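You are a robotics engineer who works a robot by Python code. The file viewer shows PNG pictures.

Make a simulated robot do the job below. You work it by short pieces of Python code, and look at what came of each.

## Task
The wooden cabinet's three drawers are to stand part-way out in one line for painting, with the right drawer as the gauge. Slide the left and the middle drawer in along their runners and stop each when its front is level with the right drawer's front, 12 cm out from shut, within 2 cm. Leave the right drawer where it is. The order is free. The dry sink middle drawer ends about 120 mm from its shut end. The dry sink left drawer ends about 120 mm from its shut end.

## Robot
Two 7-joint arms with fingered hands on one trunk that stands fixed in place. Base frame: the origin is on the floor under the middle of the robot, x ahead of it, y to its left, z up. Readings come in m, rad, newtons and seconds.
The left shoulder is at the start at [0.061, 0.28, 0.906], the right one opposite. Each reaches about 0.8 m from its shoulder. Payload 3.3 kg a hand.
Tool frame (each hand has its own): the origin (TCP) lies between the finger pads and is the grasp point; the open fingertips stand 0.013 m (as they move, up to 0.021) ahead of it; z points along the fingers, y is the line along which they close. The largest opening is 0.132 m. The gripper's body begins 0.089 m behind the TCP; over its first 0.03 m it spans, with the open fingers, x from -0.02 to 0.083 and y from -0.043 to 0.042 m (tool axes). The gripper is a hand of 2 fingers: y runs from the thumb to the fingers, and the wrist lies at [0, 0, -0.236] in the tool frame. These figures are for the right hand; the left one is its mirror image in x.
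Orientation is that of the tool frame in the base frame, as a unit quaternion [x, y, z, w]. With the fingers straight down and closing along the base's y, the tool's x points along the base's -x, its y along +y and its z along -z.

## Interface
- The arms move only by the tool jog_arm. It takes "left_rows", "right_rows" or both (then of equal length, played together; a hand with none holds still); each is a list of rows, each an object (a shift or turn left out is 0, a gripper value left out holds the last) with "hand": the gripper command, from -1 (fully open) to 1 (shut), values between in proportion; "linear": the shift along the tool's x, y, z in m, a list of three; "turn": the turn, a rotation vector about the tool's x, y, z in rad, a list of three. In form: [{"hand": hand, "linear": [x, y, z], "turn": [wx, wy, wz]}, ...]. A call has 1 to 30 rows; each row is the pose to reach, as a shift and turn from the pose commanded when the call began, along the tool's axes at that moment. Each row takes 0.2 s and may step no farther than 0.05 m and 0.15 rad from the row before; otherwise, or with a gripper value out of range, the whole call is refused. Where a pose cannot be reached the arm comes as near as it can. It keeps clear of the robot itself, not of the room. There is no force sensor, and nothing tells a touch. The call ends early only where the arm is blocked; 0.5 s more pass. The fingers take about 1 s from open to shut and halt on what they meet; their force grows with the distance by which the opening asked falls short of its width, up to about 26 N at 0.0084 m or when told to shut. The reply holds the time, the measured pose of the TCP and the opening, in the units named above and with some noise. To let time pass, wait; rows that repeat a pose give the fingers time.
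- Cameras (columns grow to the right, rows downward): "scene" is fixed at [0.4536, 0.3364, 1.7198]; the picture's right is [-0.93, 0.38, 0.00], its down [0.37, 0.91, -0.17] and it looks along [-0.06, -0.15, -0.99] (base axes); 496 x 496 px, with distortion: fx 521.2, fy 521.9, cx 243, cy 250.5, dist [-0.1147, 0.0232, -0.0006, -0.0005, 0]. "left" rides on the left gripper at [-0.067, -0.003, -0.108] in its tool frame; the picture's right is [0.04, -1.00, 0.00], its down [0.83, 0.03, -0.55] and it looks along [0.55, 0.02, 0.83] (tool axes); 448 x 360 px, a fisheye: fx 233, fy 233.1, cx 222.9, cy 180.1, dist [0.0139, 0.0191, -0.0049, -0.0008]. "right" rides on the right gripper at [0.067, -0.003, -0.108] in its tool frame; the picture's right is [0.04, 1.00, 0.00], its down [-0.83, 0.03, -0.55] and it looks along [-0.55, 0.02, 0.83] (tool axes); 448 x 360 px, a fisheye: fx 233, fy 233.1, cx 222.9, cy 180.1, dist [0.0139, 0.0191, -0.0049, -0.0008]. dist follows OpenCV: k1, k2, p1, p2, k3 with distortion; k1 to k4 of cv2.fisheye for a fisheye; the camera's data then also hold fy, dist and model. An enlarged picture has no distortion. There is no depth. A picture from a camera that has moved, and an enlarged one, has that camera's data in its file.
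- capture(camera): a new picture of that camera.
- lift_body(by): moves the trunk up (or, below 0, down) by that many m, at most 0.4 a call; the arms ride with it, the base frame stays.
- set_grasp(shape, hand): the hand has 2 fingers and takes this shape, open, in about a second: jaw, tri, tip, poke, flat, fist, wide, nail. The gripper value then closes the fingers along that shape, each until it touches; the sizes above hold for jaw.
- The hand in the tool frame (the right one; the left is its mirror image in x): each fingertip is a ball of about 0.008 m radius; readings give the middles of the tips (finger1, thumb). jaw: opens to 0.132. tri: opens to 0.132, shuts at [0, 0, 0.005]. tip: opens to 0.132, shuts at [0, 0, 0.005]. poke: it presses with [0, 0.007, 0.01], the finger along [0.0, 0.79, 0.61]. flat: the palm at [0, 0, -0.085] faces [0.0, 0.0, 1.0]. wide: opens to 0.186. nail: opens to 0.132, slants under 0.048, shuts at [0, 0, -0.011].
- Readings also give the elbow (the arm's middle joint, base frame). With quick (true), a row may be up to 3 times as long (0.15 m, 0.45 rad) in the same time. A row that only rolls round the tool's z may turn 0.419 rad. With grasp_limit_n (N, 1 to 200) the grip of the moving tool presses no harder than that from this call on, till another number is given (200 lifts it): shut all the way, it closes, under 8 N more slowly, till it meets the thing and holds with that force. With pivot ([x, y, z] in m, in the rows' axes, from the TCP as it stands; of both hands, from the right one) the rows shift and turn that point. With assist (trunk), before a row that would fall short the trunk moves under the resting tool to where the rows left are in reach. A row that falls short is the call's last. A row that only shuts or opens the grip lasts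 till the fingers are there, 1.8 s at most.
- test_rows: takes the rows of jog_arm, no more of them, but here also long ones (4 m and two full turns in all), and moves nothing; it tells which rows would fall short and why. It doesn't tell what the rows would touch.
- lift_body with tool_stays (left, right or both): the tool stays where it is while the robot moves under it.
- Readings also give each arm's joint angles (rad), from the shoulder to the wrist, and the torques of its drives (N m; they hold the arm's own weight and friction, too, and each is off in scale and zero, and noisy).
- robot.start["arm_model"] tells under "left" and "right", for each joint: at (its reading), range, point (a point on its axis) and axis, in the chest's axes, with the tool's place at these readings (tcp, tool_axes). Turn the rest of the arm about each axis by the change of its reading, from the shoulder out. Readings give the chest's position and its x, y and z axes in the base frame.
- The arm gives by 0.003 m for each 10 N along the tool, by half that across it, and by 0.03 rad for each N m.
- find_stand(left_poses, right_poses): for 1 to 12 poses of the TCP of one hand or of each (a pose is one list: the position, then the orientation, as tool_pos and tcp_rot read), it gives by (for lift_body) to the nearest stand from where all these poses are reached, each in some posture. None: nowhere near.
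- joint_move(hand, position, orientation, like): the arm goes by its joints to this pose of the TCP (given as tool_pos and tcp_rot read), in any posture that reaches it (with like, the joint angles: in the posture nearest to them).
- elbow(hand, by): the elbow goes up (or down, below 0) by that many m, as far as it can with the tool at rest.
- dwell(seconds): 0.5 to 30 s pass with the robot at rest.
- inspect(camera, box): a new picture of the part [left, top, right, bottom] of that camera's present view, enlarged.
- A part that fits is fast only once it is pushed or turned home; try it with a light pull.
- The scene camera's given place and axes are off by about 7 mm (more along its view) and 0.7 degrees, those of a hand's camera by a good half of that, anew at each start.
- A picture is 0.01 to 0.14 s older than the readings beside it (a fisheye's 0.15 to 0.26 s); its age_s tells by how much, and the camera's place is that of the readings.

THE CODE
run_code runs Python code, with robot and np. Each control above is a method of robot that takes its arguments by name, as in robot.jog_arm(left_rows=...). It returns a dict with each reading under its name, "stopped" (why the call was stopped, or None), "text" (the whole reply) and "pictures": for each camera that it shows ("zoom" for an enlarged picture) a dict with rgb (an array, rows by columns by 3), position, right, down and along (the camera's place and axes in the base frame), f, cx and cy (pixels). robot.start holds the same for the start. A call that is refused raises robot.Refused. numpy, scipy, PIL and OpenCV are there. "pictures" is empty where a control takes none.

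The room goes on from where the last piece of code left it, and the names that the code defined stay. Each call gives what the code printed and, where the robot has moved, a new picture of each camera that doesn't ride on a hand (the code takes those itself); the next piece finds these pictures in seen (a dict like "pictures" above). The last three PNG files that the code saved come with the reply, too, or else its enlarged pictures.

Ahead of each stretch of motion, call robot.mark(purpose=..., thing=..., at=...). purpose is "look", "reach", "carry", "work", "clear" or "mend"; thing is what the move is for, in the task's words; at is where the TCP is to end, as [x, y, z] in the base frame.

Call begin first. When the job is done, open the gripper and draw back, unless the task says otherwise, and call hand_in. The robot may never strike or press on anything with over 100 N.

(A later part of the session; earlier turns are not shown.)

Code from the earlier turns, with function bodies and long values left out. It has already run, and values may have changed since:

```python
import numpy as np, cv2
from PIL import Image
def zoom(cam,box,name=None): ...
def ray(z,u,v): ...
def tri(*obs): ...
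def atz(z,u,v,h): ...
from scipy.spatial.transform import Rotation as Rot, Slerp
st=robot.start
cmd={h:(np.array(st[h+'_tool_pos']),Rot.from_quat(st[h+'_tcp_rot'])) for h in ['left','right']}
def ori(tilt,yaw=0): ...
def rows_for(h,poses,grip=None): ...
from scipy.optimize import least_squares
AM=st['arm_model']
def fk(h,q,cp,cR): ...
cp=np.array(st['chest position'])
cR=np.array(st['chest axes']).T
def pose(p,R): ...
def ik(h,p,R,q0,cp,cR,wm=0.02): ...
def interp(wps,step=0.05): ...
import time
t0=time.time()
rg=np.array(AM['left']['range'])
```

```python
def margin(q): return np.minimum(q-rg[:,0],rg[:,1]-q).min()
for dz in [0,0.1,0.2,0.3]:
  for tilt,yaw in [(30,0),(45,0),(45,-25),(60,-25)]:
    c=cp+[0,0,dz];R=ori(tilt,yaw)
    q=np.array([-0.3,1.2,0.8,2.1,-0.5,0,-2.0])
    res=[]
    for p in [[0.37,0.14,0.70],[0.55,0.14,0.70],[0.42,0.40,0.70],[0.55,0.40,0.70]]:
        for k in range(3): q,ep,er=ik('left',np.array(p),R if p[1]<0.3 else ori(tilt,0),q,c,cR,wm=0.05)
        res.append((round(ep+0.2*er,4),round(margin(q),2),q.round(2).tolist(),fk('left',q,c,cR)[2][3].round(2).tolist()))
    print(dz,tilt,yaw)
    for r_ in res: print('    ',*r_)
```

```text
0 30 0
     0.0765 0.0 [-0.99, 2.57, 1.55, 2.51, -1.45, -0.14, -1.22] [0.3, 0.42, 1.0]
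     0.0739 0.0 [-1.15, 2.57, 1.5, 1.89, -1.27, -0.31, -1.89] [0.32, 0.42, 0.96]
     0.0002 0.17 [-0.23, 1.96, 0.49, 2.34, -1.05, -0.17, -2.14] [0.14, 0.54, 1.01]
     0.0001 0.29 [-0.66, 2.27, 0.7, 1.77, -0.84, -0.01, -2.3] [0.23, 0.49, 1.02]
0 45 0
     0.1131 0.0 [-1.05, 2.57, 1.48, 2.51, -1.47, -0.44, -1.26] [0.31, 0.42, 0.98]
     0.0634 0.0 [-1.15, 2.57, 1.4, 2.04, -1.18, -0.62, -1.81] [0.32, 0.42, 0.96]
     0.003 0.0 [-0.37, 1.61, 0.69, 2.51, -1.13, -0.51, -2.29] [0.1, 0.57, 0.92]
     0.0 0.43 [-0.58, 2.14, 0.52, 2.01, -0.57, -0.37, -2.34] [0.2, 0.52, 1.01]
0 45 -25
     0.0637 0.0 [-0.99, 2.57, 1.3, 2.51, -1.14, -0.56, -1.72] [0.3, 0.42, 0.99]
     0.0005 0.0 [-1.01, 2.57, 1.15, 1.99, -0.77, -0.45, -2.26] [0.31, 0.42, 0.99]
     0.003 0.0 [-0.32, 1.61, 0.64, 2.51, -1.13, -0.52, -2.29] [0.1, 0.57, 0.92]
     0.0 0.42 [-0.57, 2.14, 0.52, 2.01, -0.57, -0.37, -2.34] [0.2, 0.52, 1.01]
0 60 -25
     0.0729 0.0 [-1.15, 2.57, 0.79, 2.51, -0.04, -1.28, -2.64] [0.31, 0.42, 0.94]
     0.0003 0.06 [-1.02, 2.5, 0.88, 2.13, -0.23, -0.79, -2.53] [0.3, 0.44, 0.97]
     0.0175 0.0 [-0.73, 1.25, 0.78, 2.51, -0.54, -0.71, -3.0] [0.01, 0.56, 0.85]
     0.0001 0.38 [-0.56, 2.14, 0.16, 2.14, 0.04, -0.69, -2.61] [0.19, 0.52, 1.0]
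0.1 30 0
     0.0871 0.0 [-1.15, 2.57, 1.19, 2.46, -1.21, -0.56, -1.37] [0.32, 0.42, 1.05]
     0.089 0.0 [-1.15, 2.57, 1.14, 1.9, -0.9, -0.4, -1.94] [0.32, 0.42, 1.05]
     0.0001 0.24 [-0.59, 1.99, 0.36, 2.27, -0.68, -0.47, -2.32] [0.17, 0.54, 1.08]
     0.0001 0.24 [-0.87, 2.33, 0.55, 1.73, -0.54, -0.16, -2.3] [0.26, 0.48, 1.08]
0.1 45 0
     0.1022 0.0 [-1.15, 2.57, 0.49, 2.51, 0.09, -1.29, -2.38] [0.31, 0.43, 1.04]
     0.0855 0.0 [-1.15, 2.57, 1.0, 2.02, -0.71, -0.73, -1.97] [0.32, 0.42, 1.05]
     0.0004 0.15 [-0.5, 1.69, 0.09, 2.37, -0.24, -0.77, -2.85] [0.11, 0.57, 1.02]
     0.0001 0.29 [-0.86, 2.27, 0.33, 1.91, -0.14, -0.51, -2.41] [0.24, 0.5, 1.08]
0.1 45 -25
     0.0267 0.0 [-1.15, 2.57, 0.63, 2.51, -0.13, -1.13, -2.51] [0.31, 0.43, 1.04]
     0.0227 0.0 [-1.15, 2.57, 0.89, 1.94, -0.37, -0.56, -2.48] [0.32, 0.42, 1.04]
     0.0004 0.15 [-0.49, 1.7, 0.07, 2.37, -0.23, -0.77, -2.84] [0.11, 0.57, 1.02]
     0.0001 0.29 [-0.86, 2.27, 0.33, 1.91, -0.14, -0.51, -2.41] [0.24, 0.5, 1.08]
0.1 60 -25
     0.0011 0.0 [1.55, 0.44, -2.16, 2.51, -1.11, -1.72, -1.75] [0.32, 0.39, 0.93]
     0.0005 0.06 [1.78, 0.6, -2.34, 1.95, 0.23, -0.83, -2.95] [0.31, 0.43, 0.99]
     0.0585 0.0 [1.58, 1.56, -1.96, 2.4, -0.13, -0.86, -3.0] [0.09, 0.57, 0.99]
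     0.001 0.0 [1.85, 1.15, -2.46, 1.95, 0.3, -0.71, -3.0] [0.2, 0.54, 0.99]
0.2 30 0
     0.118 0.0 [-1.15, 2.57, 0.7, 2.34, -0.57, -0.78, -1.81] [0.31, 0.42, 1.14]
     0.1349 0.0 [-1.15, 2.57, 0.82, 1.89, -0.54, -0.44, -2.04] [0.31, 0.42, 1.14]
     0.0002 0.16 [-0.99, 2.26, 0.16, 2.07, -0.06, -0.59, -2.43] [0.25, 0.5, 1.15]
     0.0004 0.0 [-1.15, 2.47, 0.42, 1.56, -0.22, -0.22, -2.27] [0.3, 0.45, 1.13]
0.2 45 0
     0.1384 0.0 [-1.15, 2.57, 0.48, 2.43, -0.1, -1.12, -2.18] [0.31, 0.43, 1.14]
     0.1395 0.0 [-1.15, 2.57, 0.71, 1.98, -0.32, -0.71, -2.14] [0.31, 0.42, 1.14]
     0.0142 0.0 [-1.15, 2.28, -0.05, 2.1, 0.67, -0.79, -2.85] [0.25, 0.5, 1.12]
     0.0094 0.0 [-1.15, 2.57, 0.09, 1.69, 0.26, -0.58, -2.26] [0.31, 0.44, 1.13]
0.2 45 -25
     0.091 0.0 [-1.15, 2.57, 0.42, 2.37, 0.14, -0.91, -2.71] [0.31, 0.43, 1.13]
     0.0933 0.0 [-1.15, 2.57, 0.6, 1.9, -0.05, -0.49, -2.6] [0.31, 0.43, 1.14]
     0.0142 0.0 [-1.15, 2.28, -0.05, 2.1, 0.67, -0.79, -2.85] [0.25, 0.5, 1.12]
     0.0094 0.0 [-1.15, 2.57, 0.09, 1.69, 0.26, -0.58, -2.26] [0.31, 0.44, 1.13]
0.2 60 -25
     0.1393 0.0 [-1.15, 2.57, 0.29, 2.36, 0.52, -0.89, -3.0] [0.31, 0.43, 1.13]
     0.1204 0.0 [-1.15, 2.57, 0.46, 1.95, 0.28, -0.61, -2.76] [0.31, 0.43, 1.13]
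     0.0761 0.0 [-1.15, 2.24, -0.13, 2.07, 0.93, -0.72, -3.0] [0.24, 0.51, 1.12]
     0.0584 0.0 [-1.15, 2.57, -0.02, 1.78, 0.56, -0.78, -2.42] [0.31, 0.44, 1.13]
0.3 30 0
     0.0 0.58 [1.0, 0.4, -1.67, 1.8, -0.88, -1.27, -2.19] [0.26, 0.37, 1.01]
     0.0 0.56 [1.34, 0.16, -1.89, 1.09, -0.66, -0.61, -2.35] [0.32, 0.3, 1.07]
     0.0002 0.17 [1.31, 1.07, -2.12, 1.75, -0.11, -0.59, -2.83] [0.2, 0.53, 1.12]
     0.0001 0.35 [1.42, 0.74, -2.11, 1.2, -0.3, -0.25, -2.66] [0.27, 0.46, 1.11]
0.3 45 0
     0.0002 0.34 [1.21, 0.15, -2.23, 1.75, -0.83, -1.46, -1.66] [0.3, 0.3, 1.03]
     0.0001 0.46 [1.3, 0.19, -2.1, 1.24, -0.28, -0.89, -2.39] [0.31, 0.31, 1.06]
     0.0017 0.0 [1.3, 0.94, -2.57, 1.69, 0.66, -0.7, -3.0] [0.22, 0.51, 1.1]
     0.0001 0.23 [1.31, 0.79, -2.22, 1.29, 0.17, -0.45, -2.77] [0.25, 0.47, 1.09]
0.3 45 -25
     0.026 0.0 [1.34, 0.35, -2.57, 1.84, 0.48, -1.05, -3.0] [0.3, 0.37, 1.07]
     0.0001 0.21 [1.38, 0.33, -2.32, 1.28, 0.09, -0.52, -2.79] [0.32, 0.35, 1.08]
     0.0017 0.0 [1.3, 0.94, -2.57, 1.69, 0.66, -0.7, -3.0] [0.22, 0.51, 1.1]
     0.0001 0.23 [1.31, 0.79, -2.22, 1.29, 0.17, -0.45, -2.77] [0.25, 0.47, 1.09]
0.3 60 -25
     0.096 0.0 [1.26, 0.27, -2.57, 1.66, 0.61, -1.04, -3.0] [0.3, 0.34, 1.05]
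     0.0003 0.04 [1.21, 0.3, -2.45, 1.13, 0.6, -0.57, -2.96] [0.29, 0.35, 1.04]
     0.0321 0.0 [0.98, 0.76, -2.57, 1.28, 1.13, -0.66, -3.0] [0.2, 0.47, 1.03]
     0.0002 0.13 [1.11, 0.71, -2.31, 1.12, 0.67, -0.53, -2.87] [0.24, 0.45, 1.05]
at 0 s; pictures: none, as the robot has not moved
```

```python
for dz in [0.2,0.25,0.3]:
  for tilt,yaw in [(35,0),(35,-10),(45,-10)]:
    c=cp+[0,0,dz];R=ori(tilt,yaw)
    q=np.array([1.0, 0.4, -1.67, 1.8, -0.88, -1.27, -2.19])
    res=[]
    for p in [[0.33,0.15,0.84],[0.37,0.10,0.70],[0.55,0.10,0.70],[0.42,0.40,0.70],[0.55,0.40,0.70]]:
        for k in range(3): q,ep,er=ik('left',np.array(p),R if p[1]<0.3 else ori(tilt,10),q,c,cR,wm=0.05)
        res.append((round(ep+0.2*er,4),round(margin(q),2),q.round(2).tolist(),fk('left',q,c,cR)[2][3].round(2).tolist()))
    print(dz,tilt,yaw)
    for r_ in res: print('    ',*r_)
```

```text
0.2 35 0
     0.0317 0.0 [2.53, -0.4, -2.2, 2.51, -0.99, -0.4, -0.41] [0.26, 0.15, 1.27]
     0.0007 0.09 [1.76, -0.31, -2.33, 2.03, -1.37, -0.76, -0.65] [0.33, 0.17, 1.08]
     0.0 0.49 [1.55, 0.12, -1.87, 1.38, -0.98, -0.72, -1.99] [0.35, 0.29, 1.03]
     0.0001 0.4 [1.33, 1.26, -1.81, 2.11, -0.48, -0.87, -2.57] [0.16, 0.55, 1.05]
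     0.0001 0.51 [1.54, 0.93, -1.88, 1.6, -0.6, -0.57, -2.49] [0.25, 0.5, 1.05]
0.2 35 -10
     0.0449 0.0 [2.63, -0.4, -2.39, 2.51, -0.67, -0.53, -0.74] [0.25, 0.15, 1.29]
     0.0005 0.17 [1.74, -0.17, -2.31, 2.1, -1.3, -0.91, -0.93] [0.34, 0.21, 1.08]
     0.0 0.62 [1.57, 0.22, -1.91, 1.46, -0.81, -0.67, -2.22] [0.34, 0.32, 1.04]
     0.0001 0.4 [1.34, 1.26, -1.82, 2.11, -0.48, -0.87, -2.57] [0.16, 0.55, 1.05]
     0.0001 0.51 [1.54, 0.93, -1.88, 1.6, -0.6, -0.57, -2.49] [0.25, 0.5, 1.05]
0.2 45 -10
     0.0611 0.0 [1.51, 0.3, -2.25, 2.51, 0.45, -1.96, -3.0] [0.33, 0.35, 1.02]
     0.0001 0.38 [1.03, 0.42, -1.69, 2.13, -0.74, -1.59, -2.42] [0.26, 0.37, 0.91]
     0.0001 0.6 [1.5, 0.28, -1.96, 1.57, -0.56, -0.91, -2.35] [0.34, 0.34, 1.02]
     0.0019 0.0 [1.56, 1.18, -2.47, 2.13, 0.39, -0.98, -3.0] [0.18, 0.54, 1.06]
     0.0001 0.39 [1.52, 0.97, -2.04, 1.7, -0.23, -0.75, -2.62] [0.24, 0.51, 1.05]
0.25 35 0
     0.0291 0.0 [1.64, 0.13, -2.57, 2.51, 0.98, -1.95, -3.0] [0.35, 0.3, 1.09]
     0.0001 0.44 [0.72, 0.31, -1.28, 1.9, -0.97, -1.57, -2.45] [0.21, 0.35, 0.91]
     0.0 0.54 [1.36, 0.14, -1.76, 1.24, -0.79, -0.82, -2.29] [0.33, 0.29, 1.03]
     0.0002 0.29 [1.29, 1.16, -1.99, 1.96, -0.17, -0.85, -2.72] [0.18, 0.54, 1.08]
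     0.0001 0.47 [1.46, 0.85, -1.97, 1.46, -0.42, -0.54, -2.53] [0.26, 0.48, 1.08]
0.25 35 -10
     0.0446 0.0 [1.62, 0.26, -2.57, 2.51, 0.74, -1.76, -3.0] [0.34, 0.34, 1.09]
     0.0001 0.46 [0.93, 0.38, -1.51, 1.94, -1.01, -1.39, -2.32] [0.25, 0.36, 0.95]
     0.0 0.6 [1.43, 0.2, -1.91, 1.32, -0.65, -0.69, -2.4] [0.33, 0.31, 1.05]
     0.0002 0.29 [1.3, 1.16, -2.0, 1.96, -0.17, -0.84, -2.71] [0.18, 0.54, 1.08]
     0.0001 0.47 [1.46, 0.85, -1.97, 1.46, -0.42, -0.54, -2.53] [0.26, 0.48, 1.08]
0.25 45 -10
     0.0221 0.0 [1.25, 0.55, -1.99, 2.51, -0.01, -1.81, -2.9] [0.28, 0.41, 1.02]
     0.0001 0.46 [1.25, 0.23, -2.1, 1.95, -0.75, -1.48, -1.99] [0.31, 0.32, 1.0]
     0.0001 0.47 [1.43, 0.22, -2.1, 1.42, -0.35, -0.86, -2.43] [0.33, 0.32, 1.05]
     0.001 0.0 [1.39, 1.04, -2.47, 1.95, 0.56, -0.94, -3.0] [0.2, 0.52, 1.07]
     0.0001 0.36 [1.41, 0.87, -2.11, 1.53, -0.06, -0.7, -2.64] [0.25, 0.49, 1.07]
0.3 35 0
     0.0161 0.0 [0.09, 0.12, -0.49, 2.38, -1.27, -1.84, -3.0] [0.05, 0.3, 0.91]
     0.0 0.64 [1.02, 0.25, -1.79, 1.71, -0.82, -1.36, -2.12] [0.27, 0.33, 1.0]
     0.0 0.46 [1.3, 0.06, -1.92, 1.05, -0.6, -0.72, -2.33] [0.32, 0.27, 1.06]
     0.0002 0.25 [1.23, 1.04, -2.12, 1.78, 0.03, -0.79, -2.75] [0.2, 0.52, 1.11]
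     0.0 0.45 [1.35, 0.75, -2.04, 1.28, -0.27, -0.48, -2.55] [0.27, 0.46, 1.1]
0.3 35 -10
     0.018 0.0 [1.56, 0.36, -2.57, 2.48, 0.65, -1.64, -3.0] [0.33, 0.37, 1.12]
     0.0001 0.52 [1.19, 0.28, -2.04, 1.79, -0.56, -1.23, -2.27] [0.29, 0.34, 1.04]
     0.0 0.52 [1.36, 0.12, -2.04, 1.13, -0.48, -0.61, -2.45] [0.32, 0.29, 1.08]
     0.0002 0.25 [1.23, 1.04, -2.12, 1.78, 0.03, -0.79, -2.75] [0.2, 0.52, 1.11]
     0.0 0.45 [1.35, 0.75, -2.04, 1.28, -0.27, -0.48, -2.55] [0.27, 0.46, 1.1]
0.3 45 -10
     0.0005 0.07 [0.9, 0.64, -1.59, 2.44, -0.67, -1.72, -2.59] [0.22, 0.43, 1.01]
     0.0004 0.14 [1.32, 0.05, -2.43, 1.76, -0.45, -1.37, -1.94] [0.31, 0.28, 1.06]
     0.0001 0.4 [1.32, 0.15, -2.17, 1.21, -0.18, -0.79, -2.51] [0.32, 0.3, 1.06]
     0.0004 0.02 [1.18, 0.95, -2.34, 1.74, 0.59, -0.87, -2.98] [0.2, 0.51, 1.08]
     0.0001 0.36 [1.29, 0.76, -2.14, 1.32, 0.06, -0.63, -2.64] [0.26, 0.46, 1.09]
at 0 s; pictures: none, as the robot has not moved
```

```python
robot.mark(purpose='reach',thing='middle drawer',at=[0.21,0.276,1.146])
r=robot.lift_body(by=0.25)
print(r['text'])
```

```text
time_s: 3.6
left_tool_pos: [0.2103, 0.2752, 1.147]
left_tcp_rot: [-0.001, 1.0, -0.003, 0.001]
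left_grip_width: 0.1318
left_shape: jaw
left_fingertips: [[-0.0002, 0.074, 0.0053], [0.0002, -0.0748, 0.0055]]
left_joint angles: [0.15, 2.559, 0.78, 2.253, -1.073, 1.211, -1.721]
left_joint torques: [2.48, 2.26, 2.15, -4.14, 0.07, -0.05, 0.03]
left_elbow: [0.0216, 0.4273, 1.4105]
right_tool_pos: [0.2594, 0.0475, 1.2368]
right_tcp_rot: [0.0, 0.999, -0.001, 0.037]
right_grip_width: 0.1321
right_shape: jaw
right_fingertips: [[-0.0008, 0.0741, 0.0054], [0.0002, -0.0735, 0.0052]]
right_joint angles: [2.73, -0.325, -2.175, 0.878, 1.098, 1.862, -2.653]
right_joint torques: [6.49, 8.55, 0.73, -4.7, 0.0, 0.01, 0.0]
right_elbow: [0.1582, -0.1676, 1.3902]
trunk travel left (down, up): [-0.44, 0.32]
chest position: [0.0084, 0.0017, 1.1601]
chest axes: [[0.9993, 0.0, -0.0381], [0.0, 1.0, -0.0008], [0.0381, 0.0008, 0.9993]]
the right hand was carried 0.021 m aside
at 4 s; pictures: scene
```

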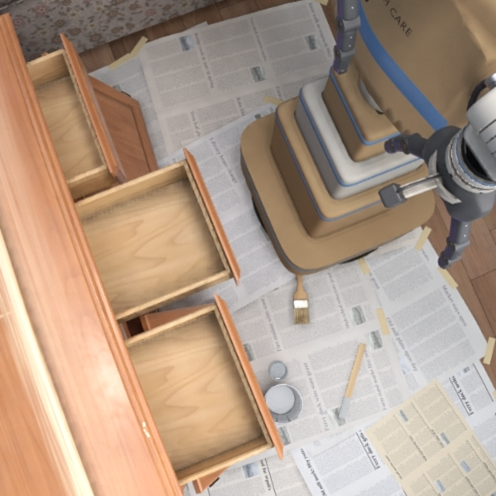

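```python
def sync(r,h='left'):
    global cp,cR,qcur
    cmd[h]=(np.array(r[h+'_tool_pos']),Rot.from_quat(r[h+'_tcp_rot']))
    cp=np.array(r['chest position']);cR=np.array(r['chest axes']).T;qcur=np.array(r['left_joint angles'])
sync(r)
print(fk('left',qcur,cp,cR)[0])
for tilt,yaw in [(35,0),(35,-10),(40,-10),(45,-10)]:
    R=ori(tilt,yaw)
    q=np.array([1.0, 0.4, -1.67, 1.8, -0.88, -1.27, -2.19])
    print(tilt,yaw)
    for p in [[0.34,0.13,0.77],[0.37,0.10,0.70],[0.55,0.10,0.70],[0.42,0.2,0.70],[0.42,0.40,0.70],[0.55,0.40,0.70],[0.40,0.38,0.78]]:
        for k in range(3): q,ep,er=ik('left',np.array(p),R if p[1]<0.3 else ori(tilt,0),q,cp,cR,wm=0.05)
        print('   ',p,round(ep+0.2*er,4),round(margin(q),2),q.round(2).tolist(),fk('left',q,cp,cR)[2][3].round(2).tolist())
R=ori(35,-10)
ps=[([0.34,0.13,0.77],R),([0.38,0.10,0.70],R),([0.55,0.10,0.70],R),([0.42,0.2,0.70],R),([0.42,0.40,0.70],ori(35)),([0.55,0.40,0.70],ori(35)),([0.40,0.38,0.78],ori(35))]
print(robot.test_rows(left_rows=rows_for('left',ps))['text'])
ps=[([0.40,0.40,0.77],ori(35)),([0.42,0.40,0.70],ori(35)),([0.55,0.40,0.70],ori(35)),([0.36,0.3,0.70],R),([0.36,0.10,0.70],R),([0.55,0.10,0.70],R)]
print(robot.test_rows(left_rows=rows_for('left',ps))['text'])
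```

```text
[0.20843807 0.27619035 1.14598318]
35 0
    [0.34, 0.13, 0.77] 0.0006 0.13 [1.68, -0.25, -2.37, 2.16, -1.34, -0.78, -0.61] [0.3, 0.19, 1.16]
    [0.37, 0.1, 0.7] 0.0003 0.2 [1.3, -0.02, -2.12, 1.74, -1.26, -0.99, -1.27] [0.3, 0.25, 1.05]
    [0.55, 0.1, 0.7] 0.0 0.45 [1.26, 0.04, -1.9, 1.03, -0.72, -0.62, -2.28] [0.3, 0.27, 1.05]
    [0.42, 0.2, 0.7] 0.0001 0.67 [1.16, 0.55, -1.86, 1.84, -0.75, -1.05, -2.2] [0.26, 0.41, 1.04]
    [0.42, 0.4, 0.7] 0.0002 0.16 [1.24, 1.13, -2.09, 1.82, -0.14, -0.62, -2.84] [0.16, 0.53, 1.09]
    [0.55, 0.4, 0.7] 0.0001 0.34 [1.35, 0.77, -2.11, 1.26, -0.3, -0.28, -2.66] [0.24, 0.47, 1.09]
    [0.4, 0.38, 0.78] 0.0002 0.34 [1.29, 1.28, -1.82, 2.14, -0.56, -0.74, -2.67] [0.13, 0.55, 1.12]
35 -10
    [0.34, 0.13, 0.77] 0.0005 0.19 [1.65, -0.09, -2.34, 2.22, -1.27, -0.93, -0.92] [0.32, 0.23, 1.15]
    [0.37, 0.1, 0.7] 0.0 0.46 [1.15, 0.25, -1.91, 1.84, -1.01, -1.14, -1.93] [0.28, 0.33, 1.02]
    [0.55, 0.1, 0.7] 0.0 0.52 [1.3, 0.12, -1.99, 1.12, -0.6, -0.53, -2.41] [0.3, 0.29, 1.06]
    [0.42, 0.2, 0.7] 0.0001 0.51 [1.25, 0.62, -2.03, 1.88, -0.45, -0.93, -2.5] [0.26, 0.43, 1.06]
    [0.42, 0.4, 0.7] 0.0002 0.16 [1.25, 1.13, -2.09, 1.82, -0.14, -0.62, -2.84] [0.16, 0.53, 1.09]
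    [0.55, 0.4, 0.7] 0.0001 0.34 [1.35, 0.77, -2.11, 1.26, -0.3, -0.28, -2.66] [0.24, 0.47, 1.09]
    [0.4, 0.38, 0.78] 0.0002 0.34 [1.29, 1.28, -1.82, 2.14, -0.56, -0.74, -2.67] [0.13, 0.55, 1.12]
40 -10
    [0.34, 0.13, 0.77] 0.0007 0.2 [0.32, 0.42, -0.87, 2.23, -1.11, -1.56, -2.8] [0.12, 0.38, 0.9]
    [0.37, 0.1, 0.7] 0.0001 0.61 [1.1, 0.3, -1.96, 1.87, -0.72, -1.28, -2.18] [0.27, 0.34, 1.01]
    [0.55, 0.1, 0.7] 0.0 0.54 [1.29, 0.15, -2.03, 1.19, -0.47, -0.64, -2.43] [0.3, 0.3, 1.05]
    [0.42, 0.2, 0.7] 0.0003 0.35 [1.27, 0.61, -2.21, 1.9, -0.13, -1.01, -2.64] [0.26, 0.43, 1.06]
    [0.42, 0.4, 0.7] 0.0003 0.05 [1.22, 1.12, -2.19, 1.83, 0.1, -0.65, -2.95] [0.16, 0.53, 1.09]
    [0.55, 0.4, 0.7] 0.0001 0.3 [1.32, 0.8, -2.14, 1.31, -0.15, -0.36, -2.7] [0.23, 0.47, 1.08]
    [0.4, 0.38, 0.78] 0.0004 0.14 [1.25, 1.32, -1.91, 2.17, -0.26, -0.8, -2.87] [0.12, 0.56, 1.11]
45 -10
    [0.34, 0.13, 0.77] 0.0002 0.28 [0.73, 0.53, -1.44, 2.23, -0.95, -1.58, -2.43] [0.2, 0.4, 0.96]
    [0.37, 0.1, 0.7] 0.0002 0.37 [1.2, 0.2, -2.19, 1.87, -0.6, -1.34, -2.03] [0.29, 0.32, 1.03]
    [0.55, 0.1, 0.7] 0.0001 0.47 [1.27, 0.17, -2.1, 1.24, -0.33, -0.73, -2.46] [0.3, 0.31, 1.05]
    [0.42, 0.2, 0.7] 0.0005 0.15 [1.29, 0.55, -2.41, 1.89, 0.25, -1.07, -2.8] [0.27, 0.42, 1.06]
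    [0.42, 0.4, 0.7] 0.0006 0.0 [1.28, 1.06, -2.44, 1.82, 0.41, -0.69, -3.0] [0.17, 0.53, 1.09]
    [0.55, 0.4, 0.7] 0.0001 0.26 [1.28, 0.82, -2.18, 1.34, 0.01, -0.43, -2.74] [0.23, 0.48, 1.07]
    [0.4, 0.38, 0.78] 0.003 0.0 [1.62, 1.22, -2.55, 2.17, 0.21, -0.84, -3.0] [0.14, 0.55, 1.14]
left hand would fall short: row 1, 2, 3, 4, 5, 6, 7 (row 1: joint 2, 4 at its end (1 is at the shoulder); short by 0.332 m and 0.489 rad; another posture of the arm reaches the last pose; with assist the robot looks for a place from which the rows are in reach)
left fingertips at the last pose, as now bent (base frame): [[0.401, 0.456, 0.775], [0.401, 0.307, 0.774]]
left hand would fall short: row 1, 2, 3, 4, 5, 6 (row 1: joint 2, 4 at its end (1 is at the shoulder); short by 0.318 m and 0.436 rad; another posture of the arm reaches the last pose; with assist the robot looks for a place from which the rows are in reach)
left fingertips at the last pose, as now bent (base frame): [[0.563, 0.174, 0.693], [0.537, 0.027, 0.692]]
at 4 s; pictures: scene
```

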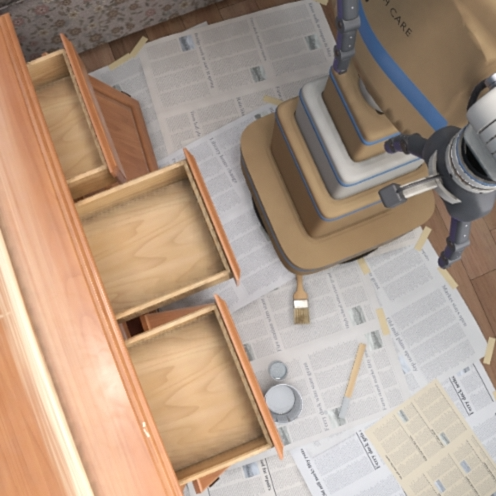

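```python
cands={}
for name,p,R,q in [('A',[0.36,0.15,0.81],ori(30,-10),[0.8,0.6,-1.3,2.2,-1.0,-1.4,-2.4]),
                   ('B',[0.38,0.20,0.82],ori(30,-5),[0.8,0.8,-1.3,2.2,-1.0,-1.4,-2.4]),
                   ('C',[0.40,0.40,0.82],ori(30,5),[0.6,1.5,-0.8,2.2,-0.8,-0.7,-2.4]),
                   ('D',[0.35,0.15,0.78],ori(35,-10),[0.8,0.6,-1.3,2.2,-1.0,-1.4,-2.4])]:
    q=np.array(q)
    for k in range(3): q,ep,er=ik('left',np.array(p),R,q,cp,cR,wm=0.03)
    cands[name]=(p,R,q)
    print(name,round(ep,4),round(er,4),round(margin(q),2),q.round(2))
    p0=cmd['left'][0];u=(p-p0)/np.linalg.norm(p-p0)
    for s in np.linspace(0,1,9):
        P,O,pts=fk('left',qcur+(q-qcur)*s,cp,cR)
        print('   ',P.round(3),O[:,2].round(2),pts[3].round(2),pts[5].round(2),round(np.linalg.norm(np.cross(P-p0,u)),3))
```

```text
A 0.0 0.0001 0.24 [ 1.77  0.18 -2.16  2.28 -1.18 -0.73 -1.26]
    [0.208 0.276 1.146] [ 0. -0. -1.] [0.02 0.42 1.41] [0.21 0.28 1.38] 0.002
    [0.257 0.331 1.131] [ 0.21 -0.25 -0.95] [-0.01  0.5   1.35] [0.21 0.39 1.35] 0.073
    [0.295 0.358 1.083] [ 0.33 -0.41 -0.85] [-0.    0.55  1.27] [0.22 0.46 1.28] 0.12
    [0.328 0.335 1.015] [ 0.35 -0.53 -0.77] [0.03 0.57 1.19] [0.25 0.46 1.2 ] 0.123
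    [0.347 0.267 0.951] [ 0.28 -0.6  -0.75] [0.1  0.56 1.13] [0.28 0.41 1.13] 0.081
    [0.343 0.185 0.898] [ 0.19 -0.58 -0.79] [0.18 0.53 1.1 ] [0.3  0.32 1.09] 0.021
    [0.325 0.129 0.852] [ 0.15 -0.46 -0.88] [0.25 0.47 1.11] [0.29 0.24 1.06] 0.04
    [0.322 0.12  0.816] [ 0.25 -0.26 -0.93] [0.3  0.39 1.14] [0.26 0.18 1.04] 0.048
    [0.36 0.15 0.81] [ 0.49 -0.09 -0.87] [0.32 0.31 1.19] [0.24 0.17 1.01] 0.0
B 0.0 0.0001 0.22 [ 1.77  0.41 -2.12  2.29 -1.18 -0.71 -1.4 ]
    [0.208 0.276 1.146] [ 0. -0. -1.] [0.02 0.42 1.41] [0.21 0.28 1.38] 0.002
    [0.256 0.333 1.133] [ 0.22 -0.22 -0.95] [-0.01  0.49  1.36] [0.2  0.38 1.36] 0.072
    [0.292 0.367 1.089] [ 0.35 -0.36 -0.87] [-0.01  0.54  1.28] [0.21 0.45 1.29] 0.118
    [0.325 0.359 1.024] [ 0.38 -0.46 -0.8 ] [0.02 0.57 1.21] [0.24 0.47 1.21] 0.123
    [0.348 0.307 0.957] [ 0.34 -0.52 -0.78] [0.07 0.57 1.15] [0.27 0.43 1.14] 0.085
    [0.354 0.239 0.902] [ 0.27 -0.51 -0.82] [0.14 0.55 1.12] [0.29 0.36 1.09] 0.026
    [0.347 0.186 0.857] [ 0.23 -0.41 -0.88] [0.21 0.5  1.12] [0.29 0.28 1.06] 0.026
    [0.349 0.174 0.824] [ 0.3  -0.23 -0.92] [0.27 0.44 1.14] [0.28 0.23 1.04] 0.039
    [0.38 0.2  0.82] [ 0.5  -0.04 -0.87] [0.3  0.38 1.19] [0.26 0.21 1.02] 0.0
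C 0.0 0.0001 0.31 [ 1.    1.26 -1.15  2.15 -1.15 -0.63 -2.37]
    [0.208 0.276 1.146] [ 0. -0. -1.] [0.02 0.42 1.41] [0.21 0.28 1.38] 0.002
    [0.26  0.321 1.141] [ 0.2  -0.12 -0.97] [0.   0.47 1.38] [0.21 0.35 1.37] 0.053
    [0.3   0.371 1.123] [ 0.36 -0.18 -0.92] [-0.01  0.51  1.34] [0.22 0.41 1.34] 0.097
    [0.331 0.416 1.087] [ 0.46 -0.18 -0.87] [-0.01  0.54  1.3 ] [0.22 0.46 1.29] 0.124
    [0.353 0.447 1.035] [ 0.52 -0.16 -0.84] [0.   0.56 1.25] [0.23 0.48 1.23] 0.129
    [0.37  0.457 0.975] [ 0.53 -0.12 -0.84] [0.02 0.57 1.21] [0.25 0.49 1.17] 0.114
    [0.383 0.449 0.914] [ 0.52 -0.08 -0.85] [0.05 0.57 1.16] [0.26 0.47 1.12] 0.082
    [0.392 0.428 0.86 ] [ 0.5  -0.03 -0.87] [0.09 0.57 1.13] [0.27 0.43 1.07] 0.041
    [0.4  0.4  0.82] [ 0.5   0.04 -0.87] [0.13 0.55 1.1 ] [0.28 0.39 1.02] 0.0
D 0.0113 0.0396 0.0 [ 0.09  0.15 -0.36  2.21 -1.47 -1.55 -3.  ]
    [0.208 0.276 1.146] [ 0. -0. -1.] [0.02 0.42 1.41] [0.21 0.28 1.38] 0.002
    [0.283 0.313 1.127] [ 0.24 -0.2  -0.95] [0.03 0.5  1.36] [0.23 0.36 1.35] 0.079
    [0.343 0.356 1.086] [ 0.43 -0.28 -0.86] [0.04 0.55 1.28] [0.24 0.42 1.29] 0.149
    [0.381 0.39  1.02 ] [ 0.54 -0.28 -0.79] [0.05 0.57 1.19] [0.25 0.46 1.21] 0.2
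    [0.398 0.398 0.936] [ 0.59 -0.23 -0.77] [0.06 0.57 1.1 ] [0.26 0.45 1.12] 0.222
    [0.397 0.372 0.852] [ 0.59 -0.17 -0.79] [0.07 0.54 1.02] [0.26 0.41 1.04] 0.208
    [0.383 0.314 0.788] [ 0.57 -0.14 -0.81] [0.07 0.48 0.95] [0.25 0.35 0.98] 0.161
    [0.366 0.235 0.758] [ 0.57 -0.11 -0.82] [0.07 0.4  0.9 ] [0.23 0.26 0.95] 0.089
    [0.35  0.148 0.769] [ 0.6 -0.1 -0.8] [0.07 0.32 0.87] [0.21 0.17 0.96] 0.004
at 4 s; pictures: none, as the robot has not moved
```

```python
p=np.array([0.36,0.125,0.765]);R=ori(37,-12);q=np.array([1.1,0.4,-1.8,2.1,-1.0,-1.2,-2.0])
for k in range(2): q,ep,er=ik('left',p,R,q,cp,cR,wm=0.02)
print(ep,er,margin(q),q.round(2))
path=[fk('left',qcur+(q-qcur)*s,cp,cR)[0] for s in np.linspace(0,1,11)]
print(np.round(path,3))
assert ep<0.002 and margin(q)>0.2 and all(P[0]<0.37 or P[2]>0.85 for P in path)
robot.mark(purpose='reach',thing='middle drawer',at=p.tolist())
r=robot.joint_move(hand='left',position=p.tolist(),orientation=R.as_quat().tolist(),like=q.tolist())
print(r['text']);sync(r)
L1=robot.capture(camera='left')['pictures']['left'];Image.fromarray(L1['rgb']).save('l1.png')
```

```text
5.688277307480388e-05 0.00021040209806664082 0.16023207114184745 [ 1.5   0.11 -2.16  2.14 -1.31 -1.03 -1.24]
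[[0.208 0.276 1.146]
 [0.257 0.325 1.134]
 [0.293 0.365 1.096]
 [0.322 0.377 1.033]
 [0.342 0.352 0.96 ]
 [0.35  0.298 0.892]
 [0.344 0.233 0.837]
 [0.33  0.178 0.795]
 [0.321 0.144 0.767]
 [0.329 0.131 0.754]
 [0.36  0.125 0.765]]
Traceback (most recent call last):
  File "code17", line 7, in <module>
    assert ep<0.002 and margin(q)>0.2 and all(P[0]<0.37 or P[2]>0.85 for P in path)
           ^^^^^^^^^^^^^^^^^^^^^^^^^^^^^^^^^^^^^^^^^^^^^^^^^^^^^^^^^^^^^^^^^^^^^^^^
AssertionError
at 4 s; pictures: none, as the robot has not moved
```

```python
for pp,tilt,yaw in [([0.36,0.12,0.735],40,-12),([0.36,0.125,0.75],40,-15),([0.36,0.12,0.735],40,-15),([0.36,0.115,0.72],40,-12)]:
    for q0 in [[0.8,0.45,-1.5,2.1,-0.9,-1.4,-2.3],[1.1,0.4,-1.9,2.1,-0.9,-1.3,-2.0]]:
        q=np.array(q0)
        for k in range(2): q,ep,er=ik('left',np.array(pp),ori(tilt,yaw),q,cp,cR,wm=0.03)
        path=np.array([fk('left',qcur+(q-qcur)*s,cp,cR)[0] for s in np.linspace(0,1,21)])
        print(pp,tilt,yaw,round(ep,4),round(margin(q),2),q.round(2),'max x low',path[path[:,2]<0.85][:,0].max().round(3),path[:,2].min().round(3))
```

```text
[0.36, 0.12, 0.735] 40 -12 0.0 0.46 [ 0.96  0.46 -1.67  2.06 -0.95 -1.35 -2.25] max x low 0.409 0.732
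[0.36, 0.12, 0.735] 40 -12 0.0 0.42 [ 1.    0.43 -1.71  2.05 -1.05 -1.34 -2.11] max x low 0.398 0.73
[0.36, 0.125, 0.75] 40 -15 0.0 0.39 [ 0.95  0.51 -1.6   2.12 -1.01 -1.32 -2.29] max x low 0.402 0.748
[0.36, 0.125, 0.75] 40 -15 0.0001 0.35 [ 1.06  0.46 -1.72  2.12 -1.12 -1.29 -2.06] max x low 0.389 0.746
[0.36, 0.12, 0.735] 40 -15 0.0 0.44 [ 1.11  0.46 -1.87  2.08 -0.78 -1.28 -2.27] max x low 0.414 0.735
[0.36, 0.12, 0.735] 40 -15 0.0 0.44 [ 1.18  0.41 -1.95  2.07 -0.87 -1.27 -2.1 ] max x low 0.405 0.734
[0.36, 0.115, 0.72] 40 -12 0.0 0.51 [ 1.08  0.4  -1.88  2.01 -0.78 -1.31 -2.22] max x low 0.418 0.719
[0.36, 0.115, 0.72] 40 -12 0.0 0.52 [ 1.13  0.36 -1.93  2.   -0.89 -1.3  -2.06] max x low 0.406 0.717
at 4 s; pictures: none, as the robot has not moved
```

```python
for pp,tilt,yaw,q0 in [([0.345,0.12,0.745],40,-14,[1.15,0.35,-1.95,2.1,-1.0,-1.3,-1.9]),([0.35,0.12,0.76],42,-15,[1.15,0.35,-1.95,2.1,-1.0,-1.3,-1.9]),([0.36,0.125,0.75],40,-15,[1.1,0.4,-1.9,2.1,-0.9,-1.3,-2.0])]:
        q=np.array(q0)
        for k in range(2): q,ep,er=ik('left',np.array(pp),ori(tilt,yaw),q,cp,cR,wm=0.03)
        print(pp,tilt,yaw,round(ep,4),round(margin(q),2),q.round(2))
        for s in np.linspace(0.4,1,7):
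            P,O,_=fk('left',qcur+(q-qcur)*s,cp,cR)
            print('   ',P.round(3),(P+O@[0,0.075,0.005]).round(3),(P+O@[0,-0.075,0.005]).round(3))
```

```text
[0.345, 0.12, 0.745] 40 -14 0.0001 0.38 [ 0.83  0.49 -1.5   2.13 -1.09 -1.4  -2.29]
    [0.376 0.409 0.989] [0.354 0.469 0.95 ] [0.403 0.346 1.019]
    [0.39  0.397 0.915] [0.365 0.456 0.876] [0.42  0.336 0.946]
    [0.393 0.361 0.846] [0.369 0.422 0.81 ] [0.423 0.297 0.874]
    [0.388 0.307 0.791] [0.368 0.372 0.76 ] [0.412 0.239 0.813]
    [0.376 0.244 0.755] [0.366 0.315 0.73 ] [0.39  0.172 0.77 ]
    [0.361 0.181 0.739] [0.366 0.254 0.724] [0.361 0.106 0.746]
    [0.345 0.12  0.745] [0.366 0.192 0.741] [0.33  0.046 0.741]
[0.35, 0.12, 0.76] 42 -15 0.0001 0.34 [ 0.83  0.51 -1.47  2.17 -1.06 -1.41 -2.34]
    [0.376 0.406 0.993] [0.357 0.468 0.955] [0.401 0.342 1.023]
    [0.392 0.394 0.923] [0.37  0.455 0.885] [0.419 0.331 0.953]
    [0.397 0.359 0.857] [0.376 0.422 0.821] [0.423 0.294 0.884]
    [0.393 0.306 0.803] [0.377 0.372 0.772] [0.414 0.237 0.826]
    [0.382 0.244 0.769] [0.376 0.314 0.745] [0.394 0.171 0.785]
    [0.367 0.18  0.754] [0.374 0.254 0.739] [0.365 0.106 0.762]
    [0.35 0.12 0.76] [0.373 0.192 0.756] [0.334 0.047 0.756]
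[0.36, 0.125, 0.75] 40 -15 0.0001 0.35 [ 1.06  0.46 -1.72  2.12 -1.12 -1.29 -2.06]
    [0.369 0.404 0.987] [0.34  0.459 0.944] [0.402 0.346 1.021]
    [0.384 0.383 0.914] [0.353 0.437 0.871] [0.419 0.327 0.948]
    [0.389 0.339 0.847] [0.359 0.396 0.807] [0.423 0.28  0.878]
    [0.385 0.283 0.795] [0.362 0.345 0.761] [0.414 0.218 0.821]
    [0.376 0.225 0.762] [0.364 0.293 0.734] [0.393 0.154 0.78 ]
    [0.367 0.172 0.747] [0.371 0.245 0.729] [0.367 0.097 0.756]
    [0.36  0.125 0.75 ] [0.383 0.197 0.746] [0.344 0.052 0.746]
at 4 s; pictures: none, as the robot has not moved
```

```python
p=np.array([0.355,0.12,0.78]);R=ori(42,-15);q=np.array([1.15,0.35,-1.95,2.1,-1.0,-1.3,-1.9])
for k in range(2): q,ep,er=ik('left',p,R,q,cp,cR,wm=0.03)
print(ep,er,margin(q),q.round(2))
cl=9
for s in np.linspace(0,1,31):
    P,O,_=fk('left',qcur+(q-qcur)*s,cp,cR)
    for y in [0.075,-0.075]:
        T=P+O@[0,y,0.005]
        cl=min(cl,np.hypot(max(0,0.409-T[0]),max(0,T[2]-0.755))-0.008)
print('clearance',cl)
if ep<0.002 and margin(q)>0.2 and cl>0.018:
    robot.mark(purpose='reach',thing='middle drawer',at=p.tolist())
    r=robot.joint_move(hand='left',position=p.tolist(),orientation=R.as_quat().tolist(),like=q.tolist())
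    print(r['text']);sync(r)
    L1=robot.capture(camera='left')['pictures']['left'];Image.fromarray(L1['rgb']).save('l1.png')
```

```text
0.0001885665191033074 0.0007015399188778451 0.2481383811342437 [ 0.46  0.47 -0.97  2.22 -1.11 -1.47 -2.75]
clearance 0.009538214668179931
at 4 s; pictures: none, as the robot has not moved
```

```python
def ik3(p,R,q3,q0):
    Rm=R.as_matrix()
    def f(x):
        q=np.insert(x,2,q3);P,O,_=fk('left',q,cp,cR)
        return np.r_[(P-p)*10,Rot.from_matrix(O@Rm.T).as_rotvec()*3]
    s=least_squares(f,np.delete(q0,2),max_nfev=40)
    return np.insert(s.x,2,q3),np.linalg.norm(s.fun)
def clear(q):
    cl=9
    for s in np.linspace(0,1,31):
        P,O,_=fk('left',qcur+(q-qcur)*s,cp,cR)
        for y in [0.075,-0.075]:
            T=P+O@[0,y,0.005]
            cl=min(cl,np.hypot(max(0,0.409-T[0]),max(0,T[2]-0.755))-0.008)
    return cl
for pp,tilt,yaw in [([0.355,0.12,0.78],42,-15),([0.35,0.12,0.765],42,-15),([0.345,0.12,0.75],40,-14)]:
    print(pp)
    q=np.array([0.83,0.5,-1.5,2.15,-1.06,-1.4,-2.3])
    for q3 in [-1.5,-1.7,-1.9,-2.1,-2.2]:
        q,e=ik3(np.array(pp),ori(tilt,yaw),q3,q);print('  ',round(e,4),round(margin(q),2),round(clear(q),3),q.round(2))
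```

```text
[0.355, 0.12, 0.78]
   0.0 -0.26 0.02 [ 0.72  0.63 -1.5   2.25 -0.13 -1.44 -3.26]
   0.0 -0.43 0.023 [ 0.82  0.63 -1.7   2.25  0.2  -1.44 -3.43]
   0.0 -0.61 0.025 [ 0.92  0.59 -1.9   2.24  0.54 -1.45 -3.61]
   0.0 -0.8 0.026 [ 1.02  0.52 -2.1   2.23  0.91 -1.46 -3.8 ]
   0.0 -0.89 0.027 [ 1.07  0.46 -2.2   2.23  1.11 -1.47 -3.89]
[0.35, 0.12, 0.765]
   0.0 0.29 0.001 [ 0.8   0.58 -1.5   2.21 -0.67 -1.42 -2.71]
   0.0 0.01 0.005 [ 0.88  0.61 -1.7   2.22 -0.23 -1.42 -2.99]
   0.0 -0.26 0.01 [ 0.96  0.6  -1.9   2.22  0.2  -1.42 -3.27]
   0.0 -0.57 0.016 [ 1.02  0.54 -2.1   2.21  0.68 -1.42 -3.57]
   0.0 -0.74 0.016 [ 1.05  0.48 -2.2   2.2   0.95 -1.43 -3.75]
[0.345, 0.12, 0.75]
   0.0 0.25 -0.005 [ 0.76  0.57 -1.5   2.17 -0.63 -1.42 -2.75]
   0.0 -0.12 -0.005 [ 0.83  0.6  -1.7   2.18 -0.09 -1.41 -3.13]
   0.0 -0.49 0.001 [ 0.88  0.58 -1.9   2.17  0.43 -1.42 -3.49]
   0.0 -1.01 0.01 [ 0.91  0.47 -2.1   2.14  1.14 -1.42 -4.01]
   0.0 -1.41 0.012 [ 0.91  0.34 -2.2   2.1   1.66 -1.45 -4.41]
at 4 s; pictures: none, as the robot has not moved
```

```python
def ikf(p,R,j,v,q0):
    Rm=R.as_matrix()
    def f(x):
        q=np.insert(x,j,v);P,O,_=fk('left',q,cp,cR)
        return np.r_[(P-p)*10,Rot.from_matrix(O@Rm.T).as_rotvec()*3]
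    s=least_squares(f,np.delete(q0,j),max_nfev=40)
    return np.insert(s.x,j,v),np.linalg.norm(s.fun)
for pp,tilt,yaw in [([0.355,0.12,0.78],42,-15),([0.35,0.12,0.765],42,-15),([0.345,0.12,0.75],40,-14)]:
    print(pp)
    q=np.array([1.06,0.46,-1.72,2.12,-1.12,-1.29,-2.06])
    for v in [-2.1,-1.9,-1.7,-1.5,-1.3]:
        q,e=ikf(np.array(pp),ori(tilt,yaw),6,v,q);print('  ',round(e,4),round(margin(q),2),round(clear(q),3),q.round(2))
```

```text
[0.355, 0.12, 0.78]
   0.0712 -0.44 0.025 [ 0.47  0.29 -0.86  2.16 -1.91 -1.48 -2.1 ]
   0.0873 -0.44 0.023 [ 0.61  0.34 -1.05  2.15 -1.91 -1.43 -1.9 ]
   0.0901 -0.44 0.022 [ 0.76  0.35 -1.25  2.15 -1.91 -1.38 -1.7 ]
   0.0793 -0.44 0.023 [ 0.92  0.33 -1.45  2.15 -1.91 -1.33 -1.5 ]
   0.0557 -0.44 0.025 [ 1.05  0.28 -1.63  2.16 -1.91 -1.28 -1.3 ]
[0.35, 0.12, 0.765]
   0.0 -0.23 0.029 [ 0.57  0.37 -1.07  2.15 -1.69 -1.48 -2.1 ]
   0.0202 -0.45 0.028 [ 0.57  0.32 -1.06  2.12 -1.91 -1.49 -1.9 ]
   0.0353 -0.45 0.027 [ 0.72  0.34 -1.26  2.12 -1.91 -1.44 -1.7 ]
   0.0373 -0.45 0.026 [ 0.87  0.32 -1.46  2.12 -1.91 -1.39 -1.5 ]
   0.0262 -0.45 0.027 [ 1.    0.27 -1.65  2.12 -1.91 -1.34 -1.3 ]
[0.345, 0.12, 0.75]
   0.0 -0.02 0.023 [ 0.69  0.42 -1.27  2.12 -1.49 -1.44 -2.1 ]
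   0.0 -0.31 0.035 [ 0.65  0.35 -1.19  2.09 -1.77 -1.46 -1.9 ]
   0.0092 -0.45 0.034 [ 0.69  0.31 -1.26  2.07 -1.91 -1.45 -1.7 ]
   0.0077 -0.45 0.034 [ 0.83  0.3  -1.45  2.07 -1.91 -1.4  -1.5 ]
   0.0 -0.64 0.035 [ 0.82  0.25 -1.46  2.05 -2.11 -1.4  -1.3 ]
at 4 s; pictures: none, as the robot has not moved
```

```python
for pp,tilt,yaw in [([0.36,0.135,0.76],30,-15),([0.36,0.135,0.76],30,-25),([0.36,0.13,0.735],30,-20),([0.36,0.13,0.735],33,-25),([0.37,0.14,0.78],30,-22)]:
    print(pp,tilt,yaw)
    q=np.array([1.3,0.35,-1.95,2.1,-1.1,-1.0,-1.8])
    for v in [-2.2,-2.0,-1.8,-1.6]:
        q,e=ikf(np.array(pp),ori(tilt,yaw),6,v,q);print('  ',round(e,4),round(margin(q),2),round(clear(q),3),q.round(2))
```

```text
[0.36, 0.135, 0.76] 30 -15
   0.1264 -0.45 0.013 [ 0.54  0.29 -0.76  2.01 -1.92 -1.24 -2.2 ]
   0.06 -0.45 0.016 [ 0.68  0.33 -0.95  2.03 -1.92 -1.17 -2.  ]
   0.0 -0.12 0.019 [ 1.06  0.4  -1.48  2.09 -1.58 -1.01 -1.8 ]
   0.0 0.38 0.019 [ 1.57  0.24 -2.16  2.13 -1.04 -0.86 -1.6 ]
[0.36, 0.135, 0.76] 30 -25
   0.0 0.31 0.007 [ 1.21  0.53 -1.68  2.13 -1.15 -0.92 -2.2 ]
   0.0 0.29 0.007 [ 1.64  0.33 -2.27  2.15 -0.73 -0.83 -2.  ]
   0.0 -0.13 0.007 [ 1.88 -0.02 -2.69  2.17 -0.32 -0.78 -1.8 ]
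   0.0 -0.48 0.007 [ 2.   -0.42 -3.04  2.17  0.08 -0.77 -1.6 ]
[0.36, 0.13, 0.735] 30 -20
   0.0 0.3 0.013 [ 1.08  0.49 -1.62  2.04 -1.16 -1.01 -2.2 ]
   0.0 0.45 0.013 [ 1.4   0.38 -2.05  2.06 -0.93 -0.92 -2.  ]
   0.0 0.16 0.013 [ 1.64  0.16 -2.41  2.07 -0.67 -0.85 -1.8 ]
   0.0 -0.14 0.013 [ 1.81 -0.12 -2.7   2.09 -0.41 -0.8  -1.6 ]
[0.36, 0.13, 0.735] 33 -25
   0.0 0.29 0.007 [ 1.5   0.37 -2.27  2.1  -0.58 -0.94 -2.2 ]
   0.0 0.0 0.007 [ 1.68  0.15 -2.56  2.1  -0.39 -0.91 -2.  ]
   0.0 -0.24 0.007 [ 1.8  -0.12 -2.81  2.11 -0.19 -0.88 -1.8 ]
   0.0 -0.47 0.007 [ 1.86 -0.41 -3.04  2.11  0.02 -0.88 -1.6 ]
[0.37, 0.14, 0.78] 30 -22
   0.0359 -0.45 0.01 [ 0.68  0.36 -0.82  2.09 -1.91 -1.05 -2.2 ]
   0.0 -1.0 0.014 [ 0.53  0.1  -0.52  2.04 -2.47 -1.17 -2.  ]
   0.0 -1.34 0.014 [ 0.48 -0.04 -0.42  2.01 -2.81 -1.21 -1.8 ]
   0.0 -1.61 0.014 [ 0.45 -0.14 -0.38  2.   -3.08 -1.23 -1.6 ]
at 4 s; pictures: none, as the robot has not moved
```

```python
p=np.array([0.354,0.13,0.75]);R=ori(30,-15)
q,e=ikf(p,R,6,-1.65,np.array([1.57,0.24,-2.16,2.13,-1.04,-0.86,-1.6]))
print(e,margin(q),clear(q),q.round(2))
if e<0.002 and margin(q)>0.2 and clear(q)>0.02:
    robot.mark(purpose='reach',thing='middle drawer',at=p.tolist())
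    r=robot.joint_move(hand='left',position=p.tolist(),orientation=R.as_quat().tolist(),like=q.tolist())
    print(r['text']);sync(r)
    L1=robot.capture(camera='left')['pictures']['left'];Image.fromarray(L1['rgb']).save('l1.png')
```

```text
4.5109340784507685e-13 0.28912790942733313 0.025172020814108305 [ 1.42  0.29 -2.02  2.1  -1.18 -0.92 -1.65]
Traceback (most recent call last):
  File "code24", line 7, in <module>
    r=robot.joint_move(hand='left',position=p.tolist(),orientation=R.as_quat().tolist(),like=q.tolist())
Refused: it found no way there; nothing moved
at 4 s; pictures: scene
```

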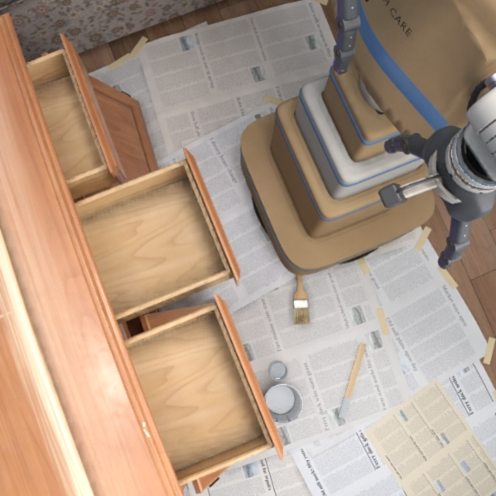

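```python
for pp,tilt,yaw in [([0.354,0.13,0.75],30,-15),([0.38,0.11,0.70],30,-15),([0.38,0.11,0.70],35,-10),([0.38,0.15,0.70],30,-15),([0.38,0.20,0.82],30,-5),([0.40,0.40,0.78],30,5),([0.43,0.40,0.70],30,5)]:
    t=robot.test_rows(left_rows=rows_for('left',[(pp,ori(tilt,yaw))]))['text']
    print(pp,tilt,yaw,t.split('\n')[0]); print('    ',robot.find_stand(left_poses=[pose(pp,ori(tilt,yaw))])['text'])
```

```text
[0.354, 0.13, 0.75] 30 -15 left hand would fall short: row 1 (row 1: joint 2, 4 at its end (1 is at the shoulder); short by 0.344 m and 0.436 rad; another posture of the arm reaches the last pose; with assist the robot looks for a place from which the rows are in reach)
     by: 0.0
[0.38, 0.11, 0.7] 30 -15 left hand would fall short: row 1 (row 1: joint 2, 4 at its end (1 is at the shoulder); short by 0.392 m and 0.454 rad; another posture of the arm reaches the last pose; with assist the robot looks for a place from which the rows are in reach)
     by: 0.0
[0.38, 0.11, 0.7] 35 -10 left hand would fall short: row 1 (row 1: joint 2, 4 at its end (1 is at the shoulder); short by 0.404 m and 0.489 rad; another posture of the arm reaches the last pose; with assist the robot looks for a place from which the rows are in reach)
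     by: 0.0
[0.38, 0.15, 0.7] 30 -15 left hand would fall short: row 1 (row 1: joint 2, 4 at its end (1 is at the shoulder); short by 0.384 m and 0.454 rad; another posture of the arm reaches the last pose; with assist the robot looks for a place from which the rows are in reach)
     by: 0.0
[0.38, 0.2, 0.82] 30 -5 left hand would fall short: row 1 (row 1: joint 2, 4 at its end (1 is at the shoulder); short by 0.259 m and 0.367 rad; another posture of the arm reaches the last pose; with assist the robot looks for a place from which the rows are in reach)
     by: 0.0
[0.4, 0.4, 0.78] 30 5 left hand would fall short: row 1 (row 1: joint 2, 4 at its end (1 is at the shoulder); short by 0.288 m and 0.367 rad; another posture of the arm reaches the last pose; with assist the robot looks for a place from which the rows are in reach)
     by: 0.0
[0.43, 0.4, 0.7] 30 5 left hand would fall short: row 1 (row 1: joint 2, 4 at its end (1 is at the shoulder); short by 0.359 m and 0.367 rad; another posture of the arm reaches the last pose; with assist the robot looks for a place from which the rows are in reach)
     by: 0.0
at 4 s; pictures: scene
```

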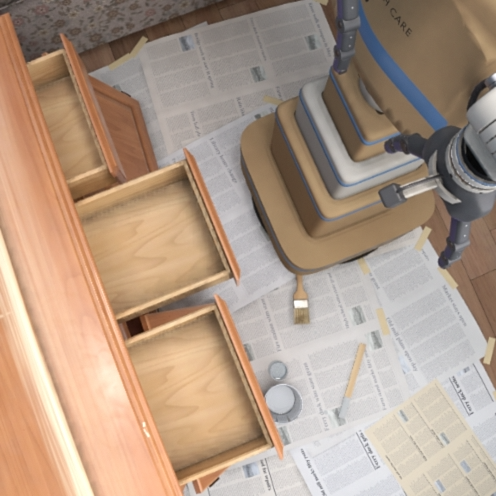

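```python
p=np.array([0.405,0.40,0.77]);R=ori(30,3)
q=np.array([1.1,1.2,-1.4,2.1,-0.9,-0.65,-2.4])
q,ep,er=ik('left',p,R,q,cp,cR,wm=0.03)
print(ep,er,margin(q),q.round(2))
cl=9
for s in np.linspace(0,1,31):
    P,O,_=fk('left',qcur+(q-qcur)*s,cp,cR)
    for y in [0.075,-0.075]:
        T=P+O@[0,y,0.005]
        cl=min(cl,np.hypot(max(0,(0.459 if T[1]>0.26 else 0.409)-T[0]),max(0,T[2]-0.755))-0.008)
print(cl)
if ep<0.002 and margin(q)>0.2 and cl>0.025:
    robot.mark(purpose='reach',thing='left drawer',at=p.tolist())
    r=robot.joint_move(hand='left',position=p.tolist(),orientation=R.as_quat().tolist(),like=q.tolist())
    print(r['text']);sync(r)
    L1=robot.capture(camera='left')['pictures']['left'];Image.fromarray(L1['rgb']).save('l1.png')
```

```text
3.579256914679606e-05 0.00016295475372410343 0.4077534552428279 [ 1.07  1.25 -1.47  2.03 -0.8  -0.65 -2.59]
0.04075817527149028
time_s: 7.4
left_tool_pos: [0.4055, 0.4016, 0.7695]
left_tcp_rot: [-0.027, 0.965, 0.005, 0.259]
left_grip_width: 0.1318
left_shape: jaw
left_fingertips: [[-0.0002, 0.074, 0.0053], [0.0002, -0.0748, 0.0055]]
left_joint angles: [1.025, 1.257, -1.422, 2.035, -0.798, -0.656, -2.606]
left_joint torques: [7.38, 4.73, 5.23, 1.3, 0.61, -0.14, 0.03]
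left_elbow: [0.1274, 0.5474, 1.0996]
right_tool_pos: [0.2593, 0.0487, 1.2364]
right_tcp_rot: [0.001, 0.999, -0.002, 0.037]
right_grip_width: 0.1321
right_shape: jaw
right_fingertips: [[-0.0008, 0.0741, 0.0054], [0.0002, -0.0735, 0.0052]]
right_joint angles: [2.728, -0.326, -2.182, 0.88, 1.112, 1.857, -2.642]
right_joint torques: [6.38, 8.4, 1.04, -5.04, -0.05, 0.05, -0.02]
right_elbow: [0.1605, -0.1659, 1.3928]
trunk travel left (down, up): [-0.44, 0.32]
chest position: [0.0095, 0.0002, 1.1612]
chest axes: [[0.9993, -0.0001, -0.0378], [0.0, 1.0, -0.0012], [0.0378, 0.0012, 0.9993]]
at 7 s; pictures: scene, l1.png
```

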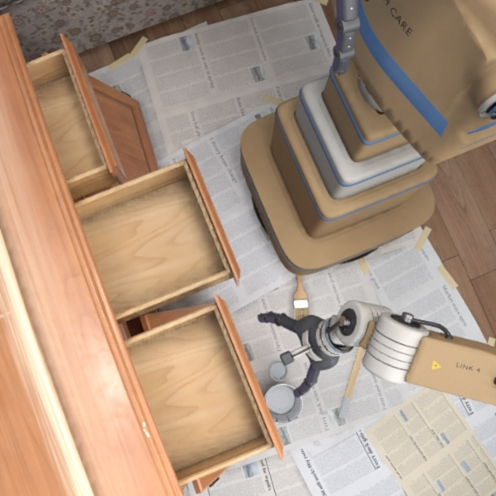

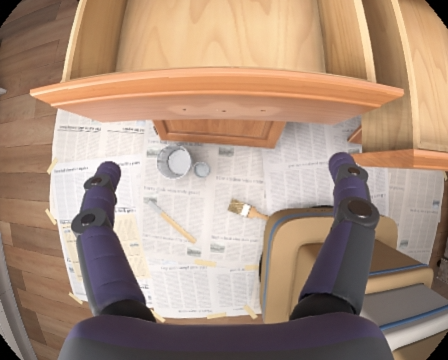

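```python
LA=zoom('left',[15,60,95,140],'la.png')
LB=zoom('left',[340,60,420,140],'lb.png')
SF=zoom('scene',[235,295,355,415],'sf.png')
def proj(z,P):
    d=np.array(P)-z['position'];x=d@z['right'];y=d@z['down'];w=d@z['along']
    return np.array([z['cx']+z['f']*x/w,z['cy']+z['f']*y/w])
for t in r['left_fingertips']:
    T=cmd['left'][0]+cmd['left'][1].apply(t);print(T,proj(SF,T))
```

```text
la.png {'position': array([0.4095, 0.3979, 0.898 ]), 'right': array([ 0.0198, -0.9997, -0.0158]), 'down': array([-0.9978, -0.0207,  0.063 ]), 'along': array([-0.0633,  0.0144, -0.9979]), 'f': 602.6, 'cx': 817.7, 'cy': 517.8, 'age_s': 0.221, 'rgb': (448, 448, 3)}
lb.png {'position': array([0.4095, 0.3979, 0.898 ]), 'right': array([ 0.0198, -0.9997, -0.0158]), 'down': array([-0.9978, -0.0207,  0.063 ]), 'along': array([-0.0633,  0.0144, -0.9979]), 'f': 655.1, 'cx': -362.2, 'cy': 532.5, 'age_s': 0.221, 'rgb': (448, 448, 3)}
sf.png {'position': array([0.4536, 0.3364, 1.7198]), 'right': array([-0.9259,  0.3777,  0.    ]), 'down': array([ 0.3724,  0.9131, -0.1658]), 'along': array([-0.0626, -0.1535, -0.9862]), 'f': 2106.0, 'cx': 33.8, 'cy': -179.8, 'age_s': 0.089, 'rgb': (496, 496, 3)}
[0.40427161 0.4756236  0.76469095] [257.83737771 429.24136575]
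[0.41217294 0.32703311 0.76496338] [111.3409005  119.34874894]
at 7 s; pictures: la.png, lb.png, sf.png
```

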